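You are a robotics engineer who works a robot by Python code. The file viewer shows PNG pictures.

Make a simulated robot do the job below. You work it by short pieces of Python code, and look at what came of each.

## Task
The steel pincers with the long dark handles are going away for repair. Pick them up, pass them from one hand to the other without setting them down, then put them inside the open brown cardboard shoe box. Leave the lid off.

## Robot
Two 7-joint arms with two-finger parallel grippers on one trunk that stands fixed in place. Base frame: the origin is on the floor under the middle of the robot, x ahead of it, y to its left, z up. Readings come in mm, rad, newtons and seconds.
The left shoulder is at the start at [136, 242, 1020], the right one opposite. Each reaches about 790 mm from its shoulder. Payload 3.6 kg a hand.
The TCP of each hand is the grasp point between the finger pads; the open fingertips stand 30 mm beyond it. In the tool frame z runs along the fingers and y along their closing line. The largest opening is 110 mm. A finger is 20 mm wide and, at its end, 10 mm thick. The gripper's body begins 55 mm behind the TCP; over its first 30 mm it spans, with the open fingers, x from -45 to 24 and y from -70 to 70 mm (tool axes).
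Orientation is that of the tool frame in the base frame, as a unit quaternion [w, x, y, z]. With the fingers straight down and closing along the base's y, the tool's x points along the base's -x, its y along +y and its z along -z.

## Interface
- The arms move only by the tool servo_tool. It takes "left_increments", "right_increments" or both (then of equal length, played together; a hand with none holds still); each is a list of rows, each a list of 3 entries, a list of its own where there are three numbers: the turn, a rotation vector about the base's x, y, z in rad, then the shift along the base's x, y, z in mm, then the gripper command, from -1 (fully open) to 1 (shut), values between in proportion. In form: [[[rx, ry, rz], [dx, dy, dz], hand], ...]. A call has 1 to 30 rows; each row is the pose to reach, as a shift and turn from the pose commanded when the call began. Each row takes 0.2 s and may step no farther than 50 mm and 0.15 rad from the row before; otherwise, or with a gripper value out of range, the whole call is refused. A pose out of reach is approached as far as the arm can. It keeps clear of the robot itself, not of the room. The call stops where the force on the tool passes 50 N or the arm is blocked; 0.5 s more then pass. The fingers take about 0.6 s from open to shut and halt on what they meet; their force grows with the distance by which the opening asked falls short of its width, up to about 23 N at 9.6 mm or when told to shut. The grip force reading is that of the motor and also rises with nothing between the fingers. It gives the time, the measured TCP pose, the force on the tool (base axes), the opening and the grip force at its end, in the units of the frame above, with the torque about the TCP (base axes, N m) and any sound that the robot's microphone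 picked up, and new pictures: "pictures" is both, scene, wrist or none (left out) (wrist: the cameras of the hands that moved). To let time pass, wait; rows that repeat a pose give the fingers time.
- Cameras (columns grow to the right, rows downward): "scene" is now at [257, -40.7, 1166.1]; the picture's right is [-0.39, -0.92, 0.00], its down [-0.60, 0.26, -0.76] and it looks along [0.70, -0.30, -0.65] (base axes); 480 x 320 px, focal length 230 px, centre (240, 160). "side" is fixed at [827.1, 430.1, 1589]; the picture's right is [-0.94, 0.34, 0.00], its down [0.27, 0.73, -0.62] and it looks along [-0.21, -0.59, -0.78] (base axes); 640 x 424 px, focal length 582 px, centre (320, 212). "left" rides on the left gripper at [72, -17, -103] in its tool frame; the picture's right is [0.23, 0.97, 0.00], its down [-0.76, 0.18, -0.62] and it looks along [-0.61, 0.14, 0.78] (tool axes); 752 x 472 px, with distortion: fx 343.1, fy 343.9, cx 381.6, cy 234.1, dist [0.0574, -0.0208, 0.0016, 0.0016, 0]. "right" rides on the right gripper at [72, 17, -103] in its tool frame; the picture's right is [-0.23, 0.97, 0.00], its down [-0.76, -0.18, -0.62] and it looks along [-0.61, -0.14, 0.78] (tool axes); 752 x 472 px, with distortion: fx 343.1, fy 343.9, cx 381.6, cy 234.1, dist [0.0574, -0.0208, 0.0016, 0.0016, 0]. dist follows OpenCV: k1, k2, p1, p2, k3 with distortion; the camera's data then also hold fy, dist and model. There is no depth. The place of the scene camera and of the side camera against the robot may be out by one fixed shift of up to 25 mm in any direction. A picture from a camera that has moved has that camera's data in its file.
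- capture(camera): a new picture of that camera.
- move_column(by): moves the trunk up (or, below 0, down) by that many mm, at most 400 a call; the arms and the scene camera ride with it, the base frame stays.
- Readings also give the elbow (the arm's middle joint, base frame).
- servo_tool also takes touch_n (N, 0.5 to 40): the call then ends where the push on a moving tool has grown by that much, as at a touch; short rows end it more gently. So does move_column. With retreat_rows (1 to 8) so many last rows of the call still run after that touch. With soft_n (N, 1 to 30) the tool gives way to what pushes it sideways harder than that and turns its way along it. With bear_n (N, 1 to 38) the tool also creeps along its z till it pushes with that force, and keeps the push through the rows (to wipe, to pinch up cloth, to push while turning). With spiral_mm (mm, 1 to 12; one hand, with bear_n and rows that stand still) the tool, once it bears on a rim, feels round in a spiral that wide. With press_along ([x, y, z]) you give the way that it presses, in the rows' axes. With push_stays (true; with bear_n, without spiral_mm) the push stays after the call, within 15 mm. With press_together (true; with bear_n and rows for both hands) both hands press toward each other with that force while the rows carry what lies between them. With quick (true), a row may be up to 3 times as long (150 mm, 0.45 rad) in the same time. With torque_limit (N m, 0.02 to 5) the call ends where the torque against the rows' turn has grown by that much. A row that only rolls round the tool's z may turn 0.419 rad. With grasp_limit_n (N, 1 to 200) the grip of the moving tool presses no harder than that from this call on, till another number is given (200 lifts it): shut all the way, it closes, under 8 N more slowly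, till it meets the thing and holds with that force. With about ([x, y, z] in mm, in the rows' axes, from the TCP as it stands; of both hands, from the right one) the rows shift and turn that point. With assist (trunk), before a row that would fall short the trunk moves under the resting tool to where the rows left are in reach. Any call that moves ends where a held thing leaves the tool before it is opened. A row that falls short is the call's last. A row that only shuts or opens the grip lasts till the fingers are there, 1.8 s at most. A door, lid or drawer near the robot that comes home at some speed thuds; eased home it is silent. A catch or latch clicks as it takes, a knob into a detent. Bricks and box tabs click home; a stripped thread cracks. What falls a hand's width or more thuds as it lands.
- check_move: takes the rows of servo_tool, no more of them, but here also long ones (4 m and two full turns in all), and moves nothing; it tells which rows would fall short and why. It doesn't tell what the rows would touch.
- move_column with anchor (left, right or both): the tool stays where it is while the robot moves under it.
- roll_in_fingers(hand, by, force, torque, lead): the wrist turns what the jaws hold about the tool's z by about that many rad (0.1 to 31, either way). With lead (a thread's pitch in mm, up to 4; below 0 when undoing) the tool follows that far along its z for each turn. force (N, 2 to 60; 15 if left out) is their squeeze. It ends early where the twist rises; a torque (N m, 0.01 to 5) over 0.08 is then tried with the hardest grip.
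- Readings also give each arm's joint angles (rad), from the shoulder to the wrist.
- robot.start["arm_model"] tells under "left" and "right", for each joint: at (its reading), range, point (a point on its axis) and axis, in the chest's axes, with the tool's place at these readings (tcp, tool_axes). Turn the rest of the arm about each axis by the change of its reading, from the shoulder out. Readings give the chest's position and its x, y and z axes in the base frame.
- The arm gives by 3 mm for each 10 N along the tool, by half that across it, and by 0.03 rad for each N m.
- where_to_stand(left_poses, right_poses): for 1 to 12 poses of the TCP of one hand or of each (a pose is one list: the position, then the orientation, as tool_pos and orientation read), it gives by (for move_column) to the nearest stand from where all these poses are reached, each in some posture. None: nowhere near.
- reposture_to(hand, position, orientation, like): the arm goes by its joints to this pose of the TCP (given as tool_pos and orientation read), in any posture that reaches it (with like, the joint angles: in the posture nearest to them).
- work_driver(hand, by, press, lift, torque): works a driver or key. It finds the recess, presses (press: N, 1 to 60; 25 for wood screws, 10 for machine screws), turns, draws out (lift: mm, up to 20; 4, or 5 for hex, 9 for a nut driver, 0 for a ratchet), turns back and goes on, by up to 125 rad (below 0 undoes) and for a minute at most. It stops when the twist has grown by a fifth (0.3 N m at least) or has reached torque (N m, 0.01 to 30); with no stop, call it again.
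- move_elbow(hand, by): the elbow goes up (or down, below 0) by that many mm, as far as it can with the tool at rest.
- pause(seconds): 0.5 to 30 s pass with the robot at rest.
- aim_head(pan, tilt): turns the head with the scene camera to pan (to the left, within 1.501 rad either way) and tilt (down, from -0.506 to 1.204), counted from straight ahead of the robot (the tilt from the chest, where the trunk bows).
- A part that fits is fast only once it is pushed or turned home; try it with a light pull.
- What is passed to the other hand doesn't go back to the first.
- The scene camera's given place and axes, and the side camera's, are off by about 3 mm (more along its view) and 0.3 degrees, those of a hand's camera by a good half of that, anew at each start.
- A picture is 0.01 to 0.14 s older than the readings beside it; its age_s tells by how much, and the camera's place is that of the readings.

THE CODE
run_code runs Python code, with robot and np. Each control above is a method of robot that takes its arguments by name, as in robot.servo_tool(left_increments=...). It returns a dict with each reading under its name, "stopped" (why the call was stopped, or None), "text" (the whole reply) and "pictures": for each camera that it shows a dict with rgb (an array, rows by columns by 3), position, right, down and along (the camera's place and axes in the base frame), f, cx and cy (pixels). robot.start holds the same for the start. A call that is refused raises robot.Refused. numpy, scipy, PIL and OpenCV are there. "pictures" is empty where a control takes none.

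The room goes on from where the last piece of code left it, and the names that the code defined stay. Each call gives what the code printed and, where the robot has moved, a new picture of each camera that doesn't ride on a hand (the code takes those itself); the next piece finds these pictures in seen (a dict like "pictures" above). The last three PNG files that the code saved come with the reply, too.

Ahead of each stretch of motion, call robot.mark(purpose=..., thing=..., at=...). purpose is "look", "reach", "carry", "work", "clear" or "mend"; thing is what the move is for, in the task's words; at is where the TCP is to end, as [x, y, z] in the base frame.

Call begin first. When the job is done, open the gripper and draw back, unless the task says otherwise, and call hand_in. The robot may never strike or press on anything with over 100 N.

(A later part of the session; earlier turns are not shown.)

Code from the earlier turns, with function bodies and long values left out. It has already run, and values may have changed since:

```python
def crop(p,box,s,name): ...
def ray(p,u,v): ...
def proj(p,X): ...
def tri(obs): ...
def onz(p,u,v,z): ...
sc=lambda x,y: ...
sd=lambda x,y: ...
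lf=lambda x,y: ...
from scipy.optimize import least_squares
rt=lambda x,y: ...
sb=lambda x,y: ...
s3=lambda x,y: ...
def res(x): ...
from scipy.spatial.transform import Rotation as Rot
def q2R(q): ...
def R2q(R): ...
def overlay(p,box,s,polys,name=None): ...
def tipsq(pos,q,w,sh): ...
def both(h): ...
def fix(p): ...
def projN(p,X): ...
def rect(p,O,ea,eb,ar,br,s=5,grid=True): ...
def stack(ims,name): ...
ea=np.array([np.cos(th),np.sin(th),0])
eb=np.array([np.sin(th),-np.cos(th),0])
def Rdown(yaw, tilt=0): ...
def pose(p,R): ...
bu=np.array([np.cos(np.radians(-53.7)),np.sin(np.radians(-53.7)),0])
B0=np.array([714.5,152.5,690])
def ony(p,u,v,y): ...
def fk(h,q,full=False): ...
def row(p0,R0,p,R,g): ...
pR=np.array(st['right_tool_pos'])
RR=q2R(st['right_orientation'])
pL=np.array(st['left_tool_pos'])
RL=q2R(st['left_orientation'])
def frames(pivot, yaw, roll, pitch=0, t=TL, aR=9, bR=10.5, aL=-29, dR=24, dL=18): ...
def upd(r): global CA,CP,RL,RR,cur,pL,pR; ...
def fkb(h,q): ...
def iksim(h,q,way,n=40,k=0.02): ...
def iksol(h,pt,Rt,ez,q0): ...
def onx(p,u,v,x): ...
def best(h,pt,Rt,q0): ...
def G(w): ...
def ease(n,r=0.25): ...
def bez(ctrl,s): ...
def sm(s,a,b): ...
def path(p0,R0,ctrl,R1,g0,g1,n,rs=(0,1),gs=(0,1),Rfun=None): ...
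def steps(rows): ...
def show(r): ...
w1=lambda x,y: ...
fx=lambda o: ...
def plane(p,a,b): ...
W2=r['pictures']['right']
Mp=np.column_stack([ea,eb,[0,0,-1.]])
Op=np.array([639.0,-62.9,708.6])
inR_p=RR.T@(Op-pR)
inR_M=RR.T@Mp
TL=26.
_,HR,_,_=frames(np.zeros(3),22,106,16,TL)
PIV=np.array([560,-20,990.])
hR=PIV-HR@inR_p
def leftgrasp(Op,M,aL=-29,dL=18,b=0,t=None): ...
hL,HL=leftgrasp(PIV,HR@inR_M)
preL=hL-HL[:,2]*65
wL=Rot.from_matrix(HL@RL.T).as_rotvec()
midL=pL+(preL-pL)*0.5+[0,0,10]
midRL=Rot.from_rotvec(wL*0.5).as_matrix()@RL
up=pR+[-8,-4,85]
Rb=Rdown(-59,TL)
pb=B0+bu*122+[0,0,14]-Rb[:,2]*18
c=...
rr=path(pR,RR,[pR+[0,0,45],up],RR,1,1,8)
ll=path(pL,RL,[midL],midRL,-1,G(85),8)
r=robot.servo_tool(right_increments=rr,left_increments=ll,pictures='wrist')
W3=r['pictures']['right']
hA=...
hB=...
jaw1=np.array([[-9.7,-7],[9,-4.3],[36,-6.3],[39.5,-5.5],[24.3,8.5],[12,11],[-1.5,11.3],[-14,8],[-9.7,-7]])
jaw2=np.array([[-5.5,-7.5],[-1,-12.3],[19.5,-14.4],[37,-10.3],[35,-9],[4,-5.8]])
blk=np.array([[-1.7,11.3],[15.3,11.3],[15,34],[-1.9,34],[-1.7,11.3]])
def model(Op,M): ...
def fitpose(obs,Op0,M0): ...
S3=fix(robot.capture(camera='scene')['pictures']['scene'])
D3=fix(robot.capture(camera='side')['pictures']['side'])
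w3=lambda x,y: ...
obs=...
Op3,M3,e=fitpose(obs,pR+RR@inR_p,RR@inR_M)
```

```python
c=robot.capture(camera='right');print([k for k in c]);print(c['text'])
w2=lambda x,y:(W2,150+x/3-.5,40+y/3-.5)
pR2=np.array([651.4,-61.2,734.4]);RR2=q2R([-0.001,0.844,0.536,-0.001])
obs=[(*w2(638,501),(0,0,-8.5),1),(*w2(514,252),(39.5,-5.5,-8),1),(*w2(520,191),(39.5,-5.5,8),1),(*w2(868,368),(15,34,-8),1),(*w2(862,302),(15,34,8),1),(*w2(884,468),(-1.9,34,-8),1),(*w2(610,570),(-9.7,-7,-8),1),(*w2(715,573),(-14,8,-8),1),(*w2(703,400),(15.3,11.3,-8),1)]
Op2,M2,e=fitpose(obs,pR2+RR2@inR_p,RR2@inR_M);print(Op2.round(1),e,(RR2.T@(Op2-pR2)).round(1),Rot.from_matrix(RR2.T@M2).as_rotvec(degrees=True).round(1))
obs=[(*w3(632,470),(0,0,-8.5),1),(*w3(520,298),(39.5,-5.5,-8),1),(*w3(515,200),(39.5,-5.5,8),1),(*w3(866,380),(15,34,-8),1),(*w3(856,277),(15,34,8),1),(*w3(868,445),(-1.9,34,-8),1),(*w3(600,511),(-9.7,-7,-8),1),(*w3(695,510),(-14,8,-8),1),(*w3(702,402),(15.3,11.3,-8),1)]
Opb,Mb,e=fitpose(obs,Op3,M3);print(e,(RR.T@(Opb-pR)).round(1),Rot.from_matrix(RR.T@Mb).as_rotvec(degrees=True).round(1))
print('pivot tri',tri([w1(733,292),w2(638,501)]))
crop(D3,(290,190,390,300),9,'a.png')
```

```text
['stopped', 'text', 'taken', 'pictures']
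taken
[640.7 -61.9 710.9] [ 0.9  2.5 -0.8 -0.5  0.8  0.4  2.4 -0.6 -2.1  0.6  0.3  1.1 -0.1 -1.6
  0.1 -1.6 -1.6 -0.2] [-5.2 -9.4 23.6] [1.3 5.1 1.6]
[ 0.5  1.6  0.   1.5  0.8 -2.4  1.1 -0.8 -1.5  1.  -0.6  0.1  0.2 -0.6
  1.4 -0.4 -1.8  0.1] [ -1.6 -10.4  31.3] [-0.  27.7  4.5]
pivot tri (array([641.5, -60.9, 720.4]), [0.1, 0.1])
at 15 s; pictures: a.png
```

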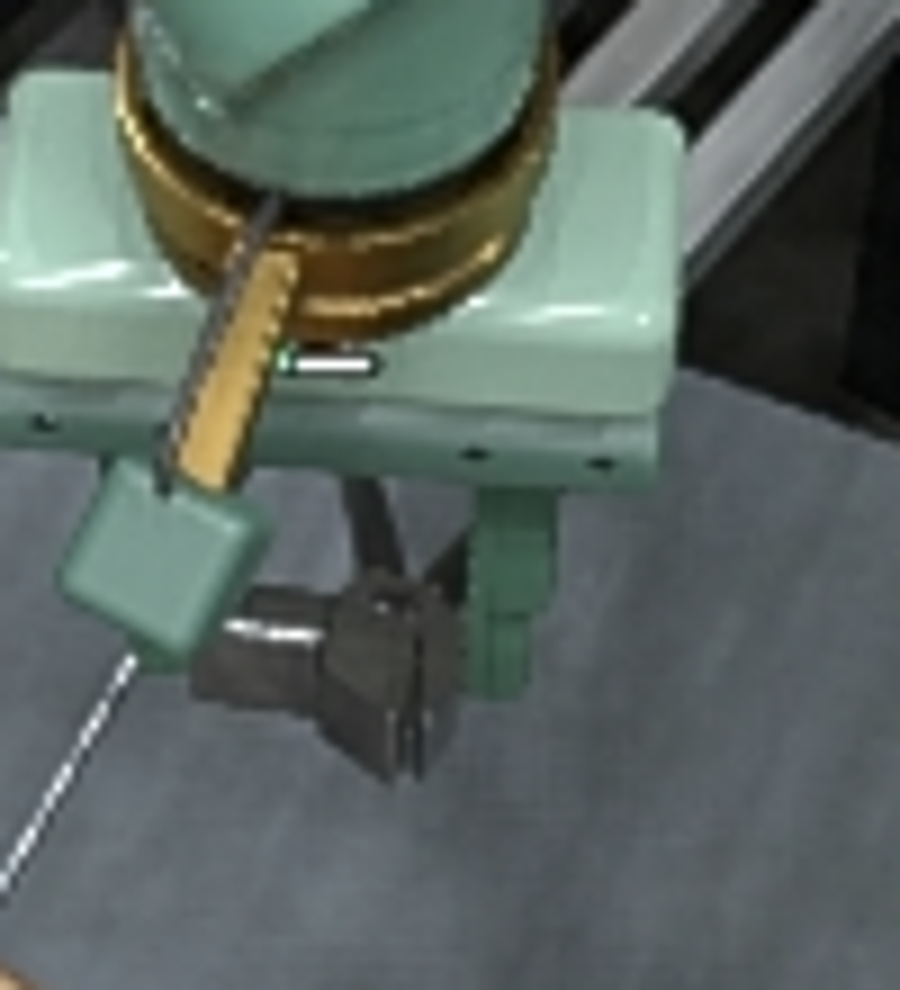

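```python
inR_p=RR.T@(Op3-pR);inR_M=RR.T@M3
def Mh(yaw,pitch,roll=90): return frames(np.zeros(3),yaw,roll,pitch)[1]
for piv,yaw,pitch in[([540,0,960],10,40),([540,0,960],10,55),([540,0,960],0,55),([520,0,960],0,70),([540,-20,960],15,55),([560,0,940],10,65),([520,0,960],10,30),([540,0,960],10,90)]:
    M=Mh(yaw,pitch);HR=M@inR_M.T;hR=np.array(piv)-HR@inR_p
    hL,HL=leftgrasp(np.array(piv,float),M,aL=-24)
    print(piv,yaw,pitch,'rotR',round(Rot.from_matrix(HR@RR.T).magnitude(),2),'rotL',round(Rot.from_matrix(HL@RL.T).magnitude(),2),round(Rot.from_matrix(Rb@HL.T).magnitude(),2))
    for ez in(900,980):
        q,c,m=iksol('right',hR,HR,ez,[1.8,0.5,-1.2,1.5,-1.3,1.8,-0.8]);print('   R',ez,q.round(2),round(m,2),fkb('right',q)[2][3].round(),'' if c<1e-6 else 'x')
    for ez in(940,1020):
        q,c,m=iksol('left',hL-HL[:,2]*60,HL,ez,[2.1,.8,-1.2,1.9,2.2,-1.2,1]);q2,c2,m2=iksol('left',hL,HL,ez,q);print('   L',ez,q.round(2),round(m,2),q2.round(2),round(m2,2),'' if c+c2<1e-6 else 'x')
```

```text
[540, 0, 960] 10 40 rotR 1.27 rotL 0.97 2.79
   R 900 [ 1.79  0.43 -0.95  1.39 -1.28  1.79 -0.75] 0.83 [ 461. -349.  900.] 
   R 980 [ 2.11  0.53 -1.5   1.39 -0.76  1.58 -0.95] 0.85 [ 453. -375.  980.] 
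   L 940 [ 1.93  0.88 -1.24  1.87  2.87 -1.11  0.25] -0.01 [ 1.94  0.76 -1.31  1.91  2.73 -0.91  0.26] 0.13 
   L 1020 [ 2.38  0.89 -1.82  1.87 -3.01 -0.98 -0.15] -0.15 [ 2.33  0.77 -1.81  1.91 -3.08 -0.77 -0.2 ] -0.22 
[540, 0, 960] 10 55 rotR 1.21 rotL 1.07 2.97
   R 900 [ 1.78  0.44 -0.89  1.48 -1.39  1.75 -0.86] 0.84 [ 459. -355.  900.] 
   R 980 [ 2.11  0.57 -1.42  1.48 -0.87  1.49 -1.02] 0.86 [ 447. -386.  980.] 
   L 940 [ 1.92  0.89 -1.17  1.93  2.68 -1.09  0.2 ] 0.18 [ 1.94  0.77 -1.27  1.96  2.52 -0.91  0.22] 0.34 
   L 1020 [ 2.38  0.92 -1.75  1.93  3.05 -0.9  -0.21] -0.19 [ 2.33  0.78 -1.76  1.96  2.94 -0.7  -0.23] -0.08 
[540, 0, 960] 0 55 rotR 1.18 rotL 1.18 3.09
   R 900 [ 1.77  0.56 -0.92  1.65 -1.34  1.49 -0.61] 0.86 [ 444. -387.  900.] 
   R 980 [ 2.11  0.68 -1.43  1.65 -0.85  1.23 -0.79] 0.85 [ 430. -414.  980.] 
   L 940 [ 1.93  0.79 -1.18  1.74  2.89 -1.33  0.08] -0.03 [ 1.94  0.7  -1.27  1.81  2.77 -1.13  0.05] 0.09 
   L 1020 [ 2.34  0.82 -1.75  1.74 -3.05 -1.18 -0.29] -0.19 [ 2.32  0.72 -1.76  1.81 -3.12 -0.96 -0.35] -0.26 
[520, 0, 960] 0 70 rotR 1.15 rotL 1.33 3.01
   R 900 [ 1.76  0.61 -0.88  1.83 -1.46  1.41 -0.63] 0.68 [ 436. -401.  900.] 
   R 980 [ 2.11  0.74 -1.36  1.83 -1.    1.1  -0.76] 0.68 [ 418. -432.  980.] 
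   L 940 [ 1.92  0.85 -1.12  1.91  2.71 -1.22 -0.02] 0.16 [ 1.94  0.75 -1.23  1.96  2.55 -1.03 -0.02] 0.31 
   L 1020 [ 2.36  0.9  -1.7   1.91  3.02 -1.01 -0.41] -0.16 [ 2.33  0.78 -1.72  1.96  2.91 -0.8  -0.43] -0.05 
[540, -20, 960] 15 55 rotR 1.23 rotL 1.02 2.91
   R 900 [ 1.78  0.43 -0.86  1.4  -1.45  1.93 -1.01] 0.83 [ 461. -350.  900.] 
   R 980 [ 2.11  0.56 -1.43  1.4  -0.91  1.66 -1.16] 0.86 [ 449. -383.  980.] 
   L 940 [ 1.92  0.87 -1.16  2.02  2.49 -0.95  0.34] 0.38 [ 1.94  0.73 -1.27  2.01  2.3  -0.8   0.41] 0.5 
   L 1020 [ 2.37  0.91 -1.72  2.02  2.86 -0.72 -0.08] -0.0 [ 2.32  0.75 -1.73  2.01  2.72 -0.54 -0.04] 0.15 
[560, 0, 940] 10 65 rotR 1.2 rotL 1.16 3.09
   R 900 [ 1.78  0.46 -0.92  1.46 -1.43  1.7  -1.02] 0.86 [ 458. -358.  900.] 
   R 980 [ 2.11  0.57 -1.46  1.46 -0.9   1.42 -1.17] 0.86 [ 447. -386.  980.] 
   L 940 [ 1.93  0.88 -1.22  1.91  2.59 -1.05  0.04] 0.27 [ 1.95  0.76 -1.32  1.92  2.44 -0.88  0.06] 0.42 
   L 1020 [ 2.38  0.9  -1.79  1.91  2.96 -0.84 -0.37] -0.1 [ 2.33  0.76 -1.81  1.92  2.87 -0.65 -0.39] -0.01 
[520, 0, 960] 10 30 rotR 1.33 rotL 0.93 2.67
   R 900 [ 1.79  0.48 -1.04  1.46 -1.11  1.7  -0.61] 0.88 [ 456. -363.  900.] 
   R 980 [ 2.12  0.56 -1.56  1.46 -0.64  1.54 -0.85] 0.85 [ 449. -383.  980.] 
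   L 940 [ 1.93  0.92 -1.28  1.92  2.97 -1.06  0.3 ] -0.11 [ 1.95  0.79 -1.35  1.97  2.83 -0.86  0.3 ] 0.03 
   L 1020 [ 2.39  0.91 -1.87  1.92 -2.9  -0.97 -0.11] -0.03 [ 2.34  0.79 -1.84  1.97 -2.95 -0.76 -0.18] -0.09 
[540, 0, 960] 10 90 rotR 1.26 rotL 1.46 2.88
   R 900 [ 1.76  0.54 -0.84  1.74 -1.55  1.52 -1.07] 0.77 [ 446. -384.  900.] 
   R 980 [ 2.1   0.69 -1.33  1.74 -1.07  1.18 -1.17] 0.77 [ 427. -418.  980.] 
   L 940 [ 1.9   0.93 -1.07  2.12  2.23 -1.    0.05] 0.39 [ 1.93  0.78 -1.21  2.1   2.02 -0.88  0.12] 0.42 
   L 1020 [ 2.4   0.99 -1.66  2.12  2.47 -0.69 -0.29] 0.39 [ 2.34  0.82 -1.69  2.1   2.23 -0.55 -0.16] 0.42
at 15 s; pictures: none, as the robot has not moved
```

```python
def slerp(A,B,s): return Rot.from_rotvec(Rot.from_matrix(B@A.T).as_rotvec()*s).as_matrix()@A
def rbez(Ms,s):
    while len(Ms)>1: Ms=[slerp(a,b,s) for a,b in zip(Ms,Ms[1:])]
    return Ms[0]
def smooth(x): x=np.clip(x,0,1);return x*x*(3-2*x)
PIV=np.array([545,-20,960.]);MF=Mh(15,50,95)
Mv=Rot.from_rotvec(-RR[:,1]*np.radians(60)).as_matrix()@M3
if Mv[2,0]<0.9: Mv=Rot.from_rotvec(RR[:,1]*np.radians(60)).as_matrix()@M3
print(Mv.round(2))
ends=np.array([[-175,14,0],[-175,-16.3,0.]])
N=22;rr=[];log=[];poses=[]
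zc=lambda M:704.3-min((M@e)[2] for e in ends)
cF=PIV[2]-zc(MF)
for s in ease(N,0.2):
    M=rbez([M3,Mv,MF],s)
    z=zc(M)+1.5*sm(s,0,.2)+(cF-1.5)*smooth((s-0.5)/0.5)
    xy=Op3[:2]+(PIV[:2]-Op3[:2])*s**1.6
    Opp=np.r_[xy,z];R=M@inR_M.T;p=Opp-R@inR_p
    rr.append(row(pR,RR,p,R,1));poses.append((Opp,M,p,R))
    e=Opp+M@ends[0];print(round(s,2),p.round(),'n.g',round(-M[2,2],2),'pitch',round(np.degrees(np.arcsin(M[2,0]))),'clear',round(z-zc(M),1),'end',e.round(),'wrist',(p-190*R[:,2]).round())
hR,HR=p,R
hL,HL=leftgrasp(PIV,MF,aL=-24);preL=hL-HL[:,2]*65
ll=path(pL,RL,[preL],HL,G(85),G(56),N)
print(steps(rr),steps(ll),preL.round(),robot.check_move(right_increments=rr,left_increments=ll)['text'])
dm=[]
for (Opp,M,p,R),lr in zip(poses,ll):
    Rl=Rot.from_rotvec(lr[0]).as_matrix()@RL;pl=pL+lr[1];w=(1-lr[2])*55
    tp=[pl+Rl@[x,s*(w/2+5),30] for x in(-10,10) for s in(-1,1)]
    pp=np.array([x for poly,_ in model(Opp,M) for x in poly])
    dm.append(round(min(np.linalg.norm(pp-t,axis=1).min() for t in tp)))
print(dm)
```

```text
[[ 0.08  0.89  0.45]
 [ 0.   -0.46  0.89]
 [ 1.   -0.07 -0.04]]
0.01 [643. -65. 821.] n.g 0.87 pitch 29 clear 0.1 end [ 570. -200.  704.] wrist [ 641.  -69. 1011.]
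0.04 [642. -66. 829.] n.g 0.85 pitch 32 clear 0.3 end [ 571. -196.  705.] wrist [ 636.  -79. 1019.]
0.07 [640. -67. 840.] n.g 0.8 pitch 36 clear 0.6 end [ 573. -189.  705.] wrist [ 629.  -93. 1028.]
0.12 [637. -69. 852.] n.g 0.75 pitch 42 clear 0.9 end [ 575. -179.  705.] wrist [ 621. -111. 1037.]
0.18 [634. -71. 863.] n.g 0.68 pitch 47 clear 1.3 end [ 577. -167.  706.] wrist [ 614. -129. 1043.]
0.23 [631. -72. 872.] n.g 0.62 pitch 51 clear 1.5 end [ 577. -154.  706.] wrist [ 608. -146. 1046.]
0.28 [627. -73. 879.] n.g 0.55 pitch 56 clear 1.5 end [ 577. -142.  706.] wrist [ 603. -161. 1046.]
0.34 [624. -73. 884.] n.g 0.49 pitch 59 clear 1.5 end [ 575. -129.  706.] wrist [ 601. -174. 1043.]
0.39 [620. -73. 888.] n.g 0.43 pitch 62 clear 1.5 end [ 572. -117.  706.] wrist [ 600. -185. 1039.]
0.45 [616. -72. 890.] n.g 0.37 pitch 65 clear 1.5 end [ 567. -105.  706.] wrist [ 600. -195. 1033.]
0.5 [613. -71. 891.] n.g 0.32 pitch 66 clear 1.5 end [561. -94. 706.] wrist [ 603. -203. 1026.]
0.55 [609. -69. 894.] n.g 0.27 pitch 67 clear 5.1 end [554. -83. 709.] wrist [ 606. -210. 1022.]
0.61 [605. -67. 903.] n.g 0.22 pitch 67 clear 14.7 end [545. -73. 719.] wrist [ 612. -215. 1023.]
0.66 [601. -65. 915.] n.g 0.18 pitch 66 clear 28.8 end [534. -65. 733.] wrist [ 618. -217. 1027.]
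0.72 [596. -62. 928.] n.g 0.14 pitch 65 clear 45.5 end [523. -57. 750.] wrist [ 626. -218. 1033.]
0.77 [592. -59. 942.] n.g 0.1 pitch 63 clear 63.4 end [510. -51. 768.] wrist [ 635. -217. 1039.]
0.82 [588. -55. 955.] n.g 0.06 pitch 60 clear 80.6 end [496. -47. 785.] wrist [ 645. -213. 1043.]
0.88 [583. -51. 964.] n.g 0.03 pitch 58 clear 95.7 end [481. -44. 800.] wrist [ 655. -207. 1045.]
0.93 [578. -47. 969.] n.g -0.01 pitch 55 clear 106.0 end [468. -43. 810.] wrist [ 665. -200. 1041.]
0.96 [575. -43. 968.] n.g -0.03 pitch 52 clear 110.9 end [457. -44. 815.] wrist [ 672. -192. 1035.]
0.99 [572. -41. 966.] n.g -0.05 pitch 51 clear 112.5 end [450. -45. 817.] wrist [ 677. -186. 1028.]
1.0 [571. -39. 965.] n.g -0.06 pitch 50 clear 112.7 end [446. -45. 817.] wrist [ 680. -183. 1024.]
(np.float64(15.0), 0.094) (np.float64(4.7), 0.051) [529.  53. 974.] every row is in reach
[244, 237, 226, 214, 202, 191, 182, 171, 160, 149, 139, 128, 116, 105, 93, 83, 74, 63, 54, 45, 39, 36]
at 15 s; pictures: scene, side
```

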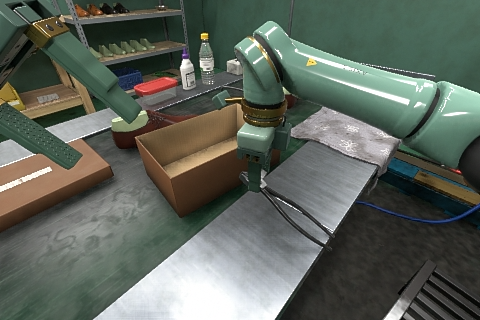

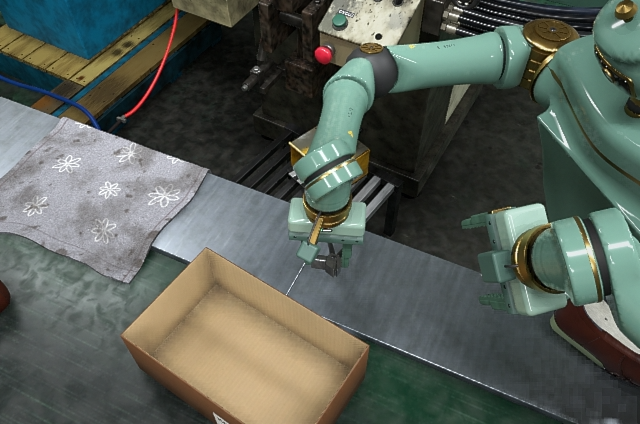

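```python
for s,x in zip(ease(N,0.2),rr): x[1][2]+=1.5*sm(s,0.15,0.35)*(1-sm(s,.6,.9))
robot.mark(purpose='carry',thing='steel pincers',at=hR.tolist())
r=robot.servo_tool(right_increments=rr,left_increments=ll,pictures='both');upd(r);show(r)
W4=r['pictures']['right'];L4=r['pictures']['left'];S4=fix(r['pictures']['scene'])
crop(W4,(150,40,600,330),3,'a.png');crop(L4,(0,0,752,472),2,'b.png');crop(S4,(140,60,340,320),5,'c.png')
```

```text
stopped None
  time_s 20.2
  left_tool_pos [529.2, 52.7, 974.2]
  left_orientation [0.219, 0.318, 0.772, -0.506]
  left_force [1.0, -1.2, -1.0]
  left_wrist_torque [0.0, -0.02, 0.0]
  left_width 56.2
  left_finger_force 0.1
  left_joint angles [1.913, 0.857, -1.11, 2.012, 2.435, -1.014, 0.559]
  left_elbow [394.0, 461.7, 941.8]
  right_tool_pos [571.8, -40.7, 966.0]
  right_orientation [0.581, -0.577, -0.569, -0.076]
  right_force [0.1, -0.8, -3.5]
  right_wrist_torque [-0.1, -0.16, -0.01]
  right_width 49.0
  right_finger_force 22.1
  right_joint angles [1.705, 0.3, -0.702, 1.271, -1.628, 2.166, -1.094]
  right_elbow [461.9, -316.5, 878.1]
at 20 s; pictures: scene, side, a.png, b.png, c.png
```

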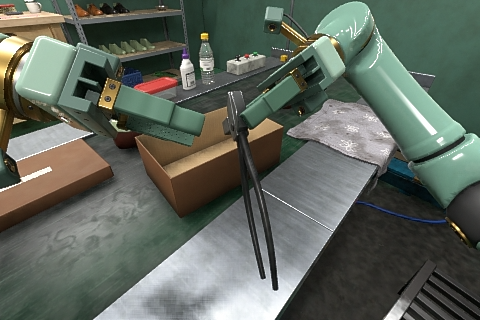

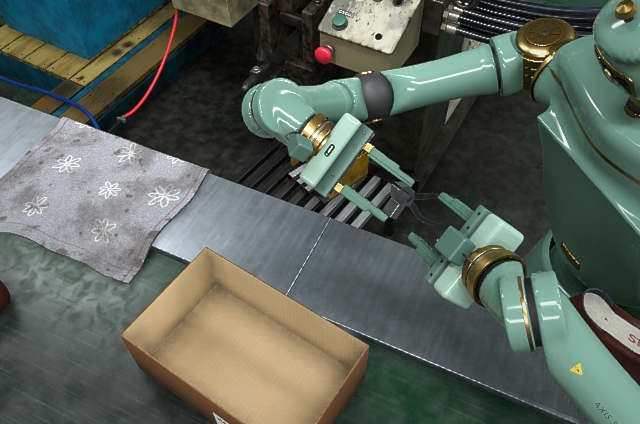

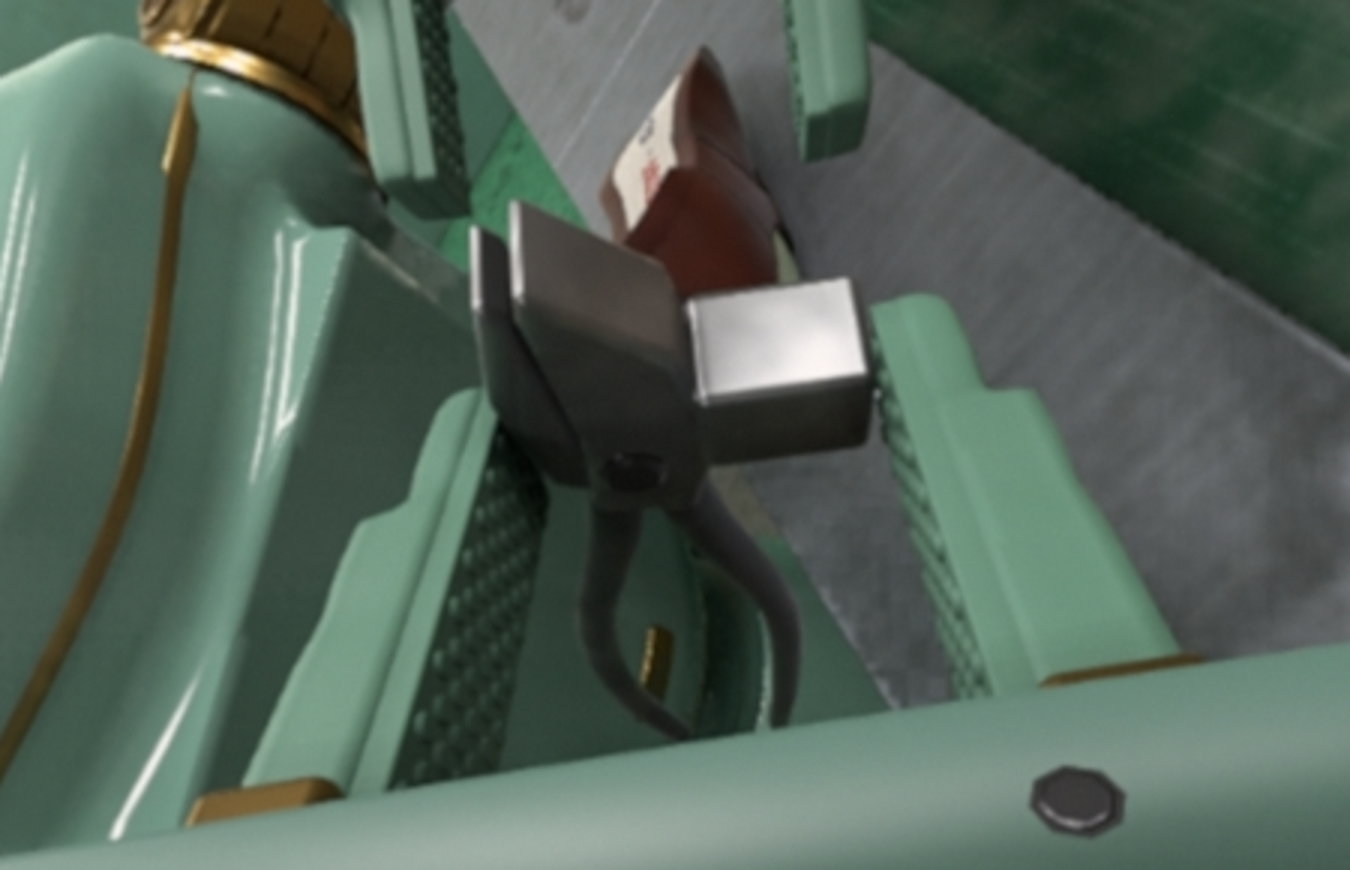

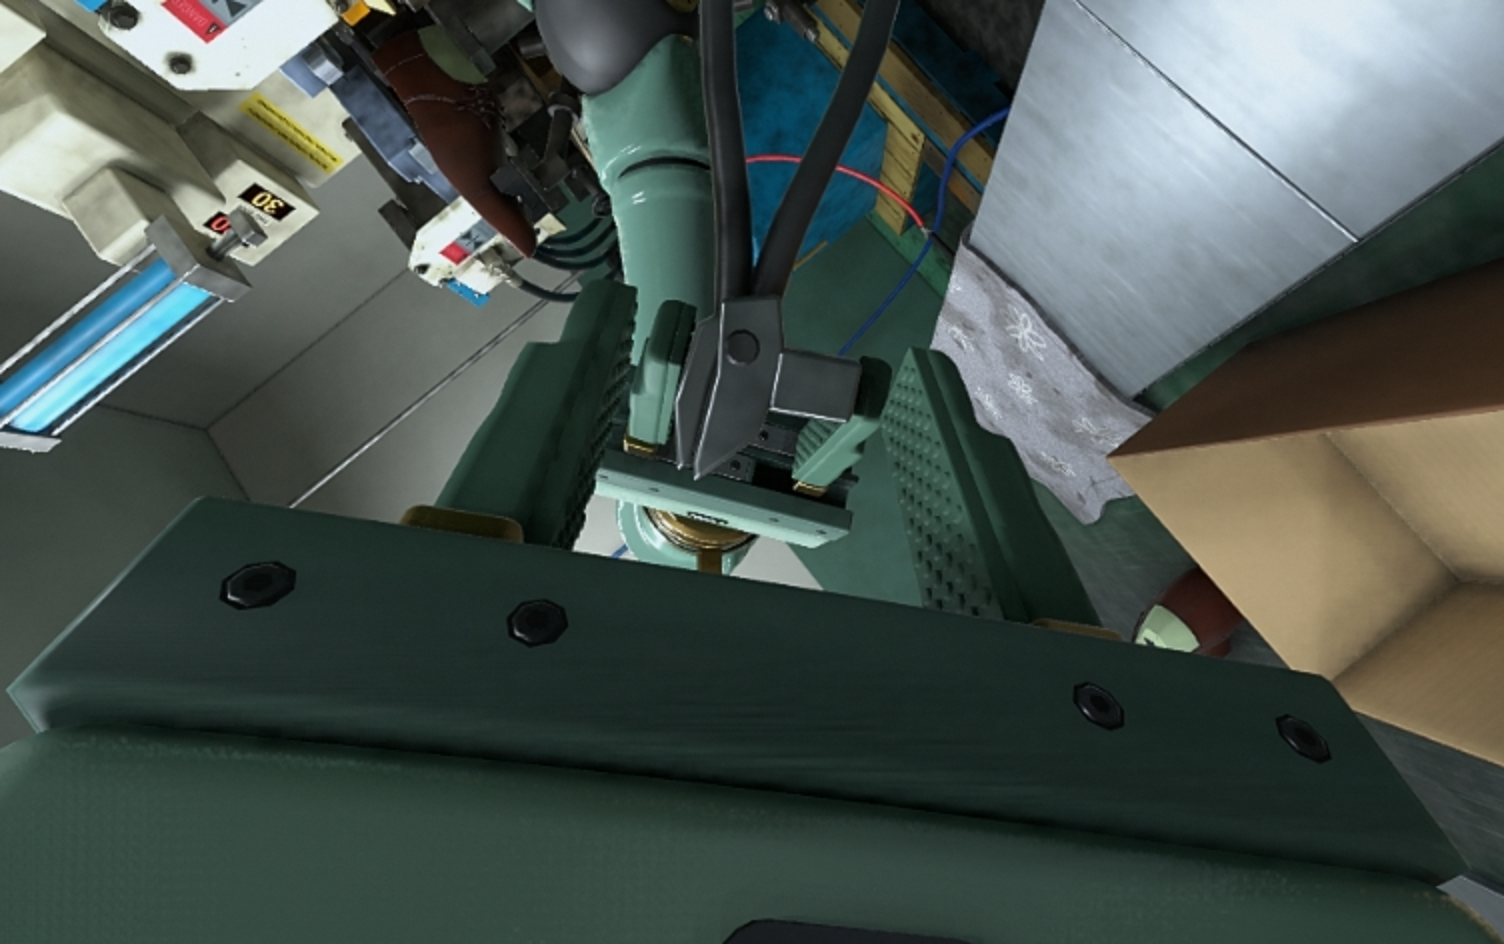

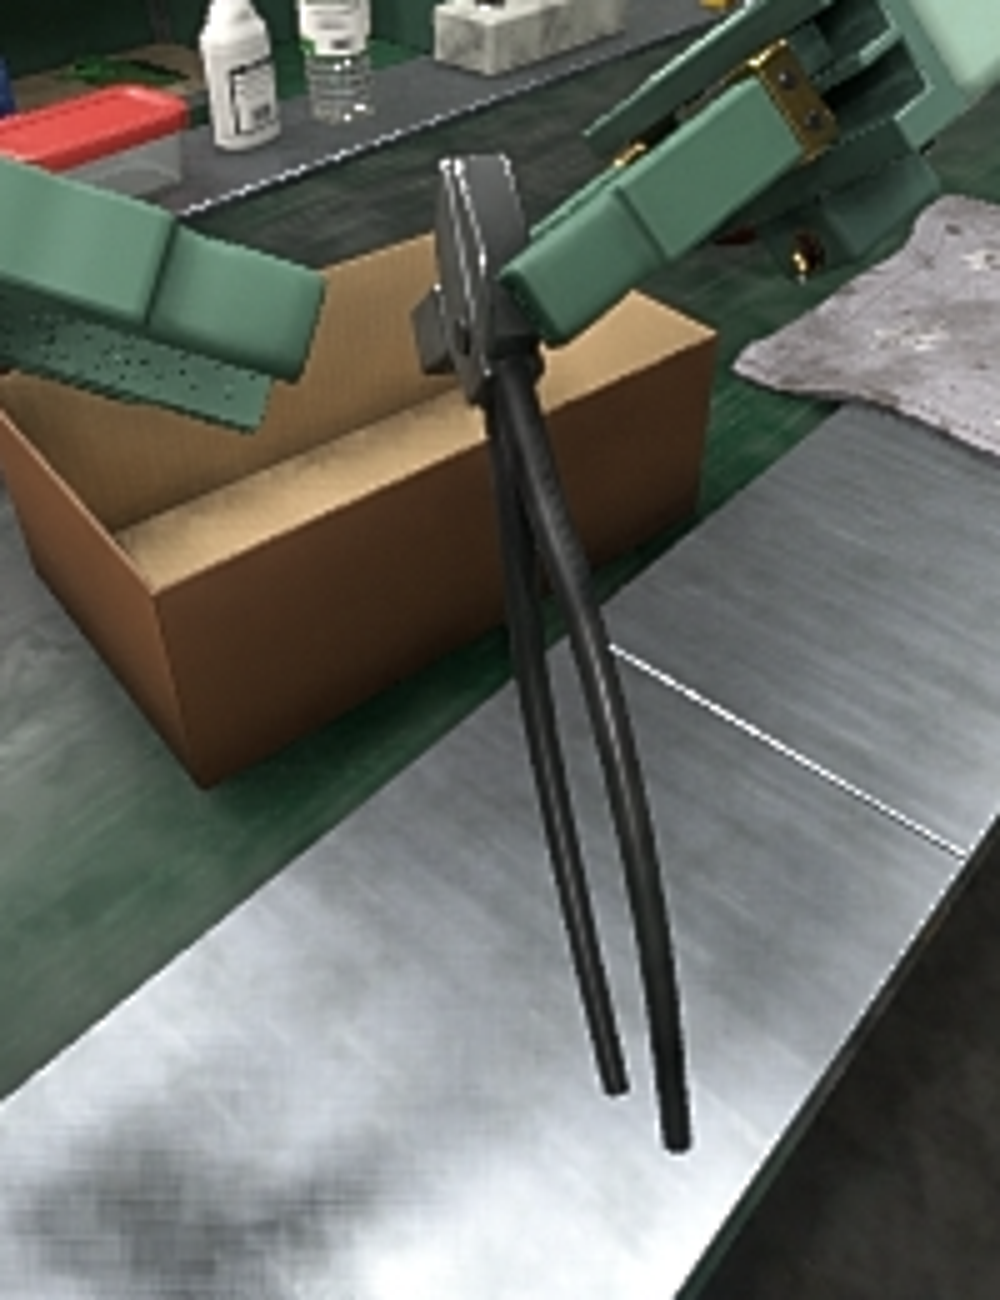

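```python
l4=lambda x,y:(L4,x/2-.5,y/2-.5);w4=lambda x,y:(W4,150+x/3-.5,40+y/3-.5);s4=lambda x,y:(S4,140+x/5-.5,60+y/5-.5)
OpR,MR=pR+RR@inR_p,RR@inR_M
obs=[(*l4(741,347),(0,0,8.5),1),(*l4(722,300),(-9.7,-7,8),1),(*l4(779,297),(-14,8,8),1),(*l4(860,364),(-1.9,34,8),1),(*l4(852,420),(15,34,8),1),(*l4(771,408),(15.3,11.3,8),1),(*l4(697,477),(39.5,-5.5,8),1),
(*w4(632,470),(0,0,-8.5),.7),(*w4(520,298),(39.5,-5.5,-8),.7),(*w4(866,378),(15,34,-8),.7),(*w4(868,443),(-1.9,34,-8),.7),
(*s4(616,1092),(-175,14,0),.3),(*s4(678,1150),(-175,-16.3,0),.3)]
Op4,M4,e=fitpose(obs,OpR,MR);print(OpR.round(1),Op4.round(1),e,Rot.from_matrix(MR.T@M4).as_rotvec(degrees=True).round(1),(MR.T@(Op4-OpR)).round(1))
def tipsT(p,R,w): return [(t,'lime') for t in tipsq(p,R2q(R),w,0)]
overlay(L4,(260,0,520,280),4,model(Op4,M4)+tipsT(pL,RL,56.2)+tipsT(pR,RR,49),'a.png')
overlay(S4,(140,60,340,320),5,model(Op4,M4)+tipsT(pL,RL,56.2)+tipsT(pR,RR,49),'b.png')
stack([rect(L4,Op4,M4[:,0],M4[:,1],(-100,50),(-35,45),8)],'c.png')
```

```text
[545.9 -21.2 961.3] [543.  -18.  961.1] [ 0.  -1.6  0.2  0.9  0.7  0.2  0.9 -1.2 -2.1  0.5 -0.6 -0.4 -1.5  1.8
  1.1 -0.8  1.2 -0.1  0.5  0.4 -0.5  0.5  0.1 -0.4 -0.2 -0.2] [-1.8  0.1  0.2] [-1.5 -1.1  4. ]
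at 20 s; pictures: a.png, b.png, c.png
```

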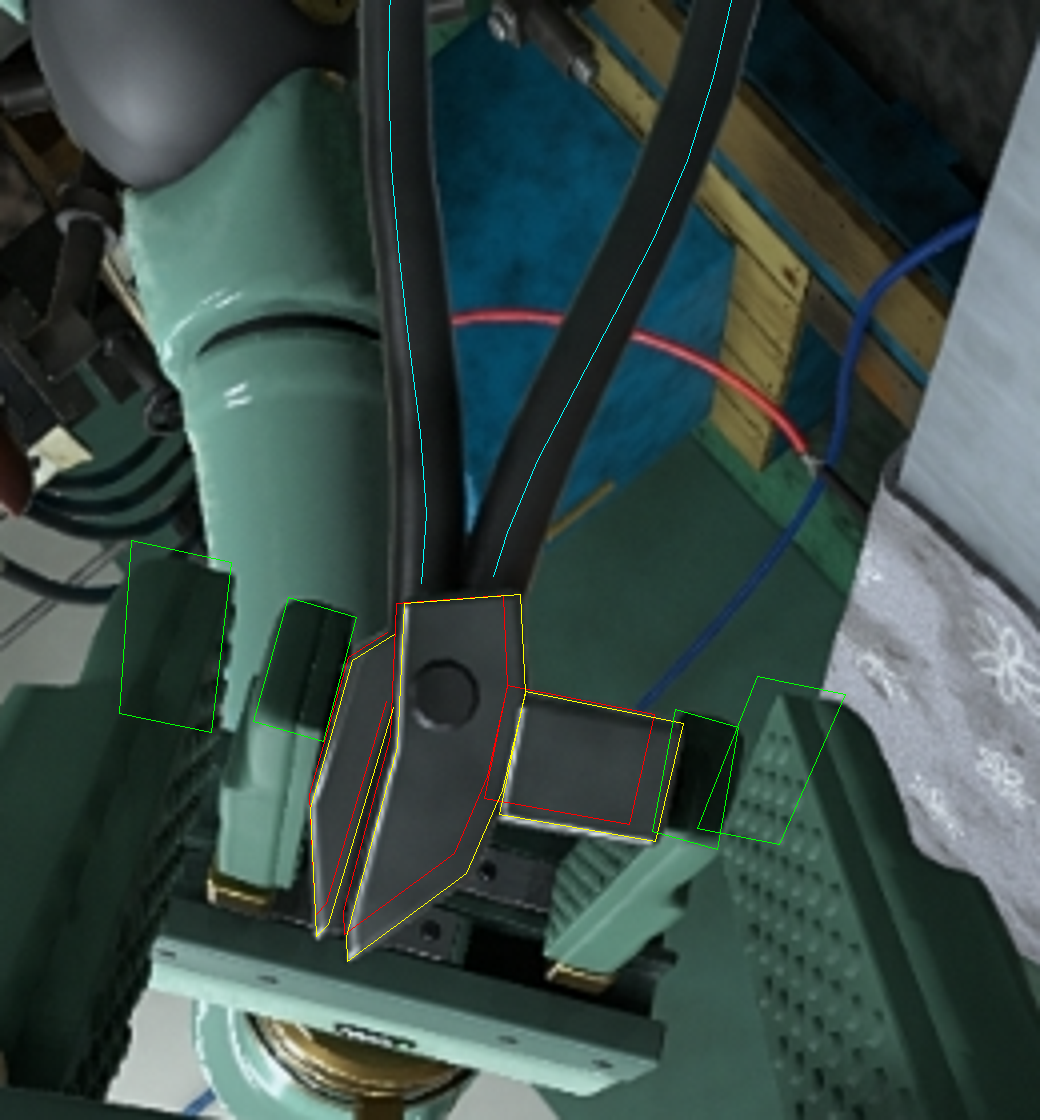

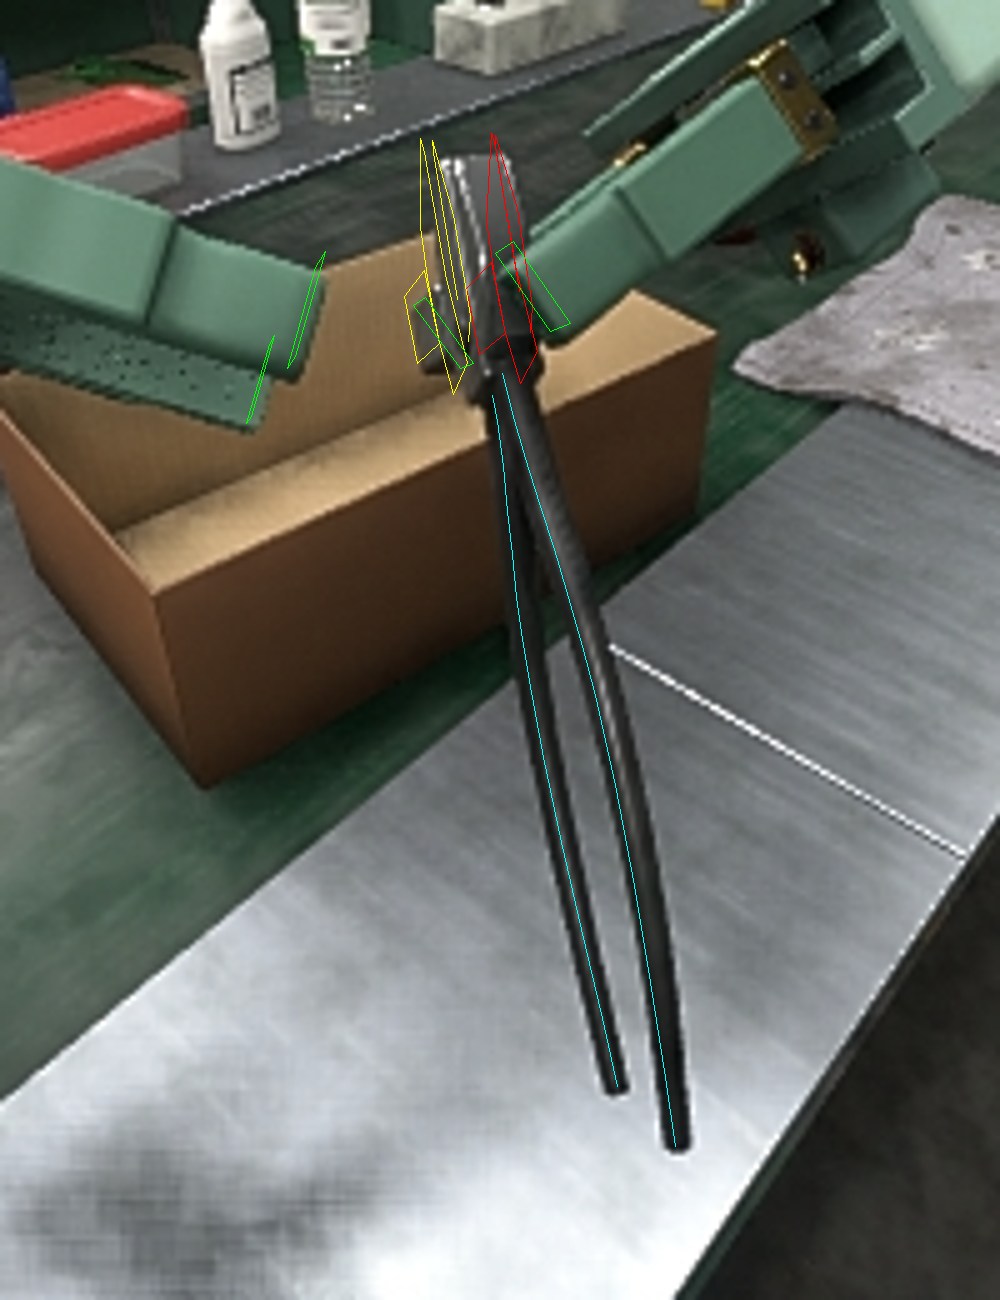

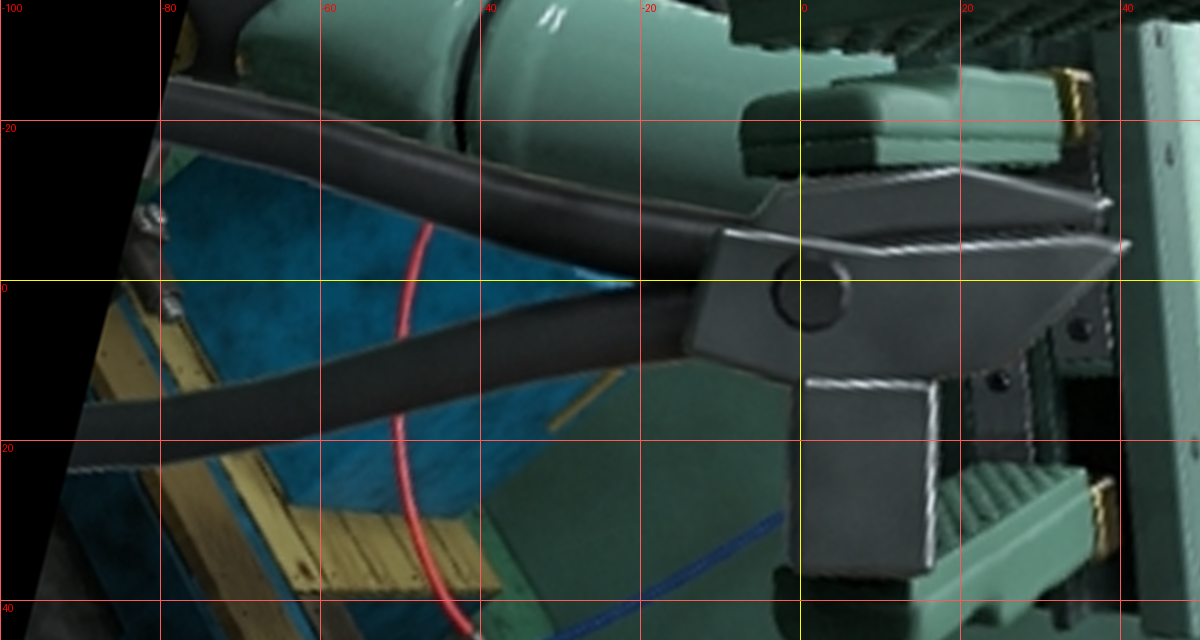

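```python
OpH=Op4-M4[:,2]*2.2;MH=slerp(M4,MR,0.4)
hL,HL=leftgrasp(OpH,MH,aL=-24,dL=17.5,b=-0.5)
print(hL.round(1),(RL.T@(hL-pL)).round(1),Rot.from_matrix(RL.T@HL).as_rotvec(degrees=True).round(1))
ll=path(pL,RL,[hL],HL,G(56),G(44),7)
last=ll[-1];ll+=[[last[0],last[1],g] for g in(G(34),G(24),1,1)]
print(robot.check_move(left_increments=ll)['text'])
robot.mark(purpose='reach',thing='steel pincers',at=hL.tolist())
r=robot.servo_tool(left_increments=ll,pictures='both');upd(r);show(r)
L5=r['pictures']['left'];S5=fix(r['pictures']['scene']);W5=robot.capture(camera='right')['pictures']['right']
crop(W5,(150,40,600,330),3,'a.png');crop(L5,(150,0,600,330),3,'b.png');crop(S5,(170,60,310,220),7,'c.png')
```

```text
[528.3  -7.9 949.6] [ 0.6 -2.2 65.4] [ 1.1 -0.2  0.7]
every row is in reach
stopped None
  time_s 23.3
  left_tool_pos [528.6, -9.1, 949.4]
  left_orientation [0.223, 0.325, 0.762, -0.514]
  left_force [-1.5, -2.2, 0.6]
  left_mean force [-0.98, -1.01, 0.62]
  left_wrist_torque [-0.03, 0.03, 0.0]
  left_width 28.1
  left_finger_force 22.3
  left_joint angles [1.901, 0.705, -1.201, 2.007, 2.227, -0.859, 0.599]
  left_elbow [424.0, 422.1, 929.4]
  right_tool_pos [572.0, -40.4, 965.9]
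  right_orientation [0.581, -0.579, -0.567, -0.079]
  right_force [1.1, 2.3, -5.0]
  right_mean force [0.78, 0.53, -4.45]
  right_wrist_torque [-0.01, -0.21, -0.09]
  right_width 49.0
  right_finger_force 22.0
  right_joint angles [1.7, 0.3, -0.702, 1.272, -1.628, 2.161, -1.093]
  right_elbow [463.1, -315.5, 876.2]
at 23 s; pictures: scene, side, a.png, b.png, c.png
```

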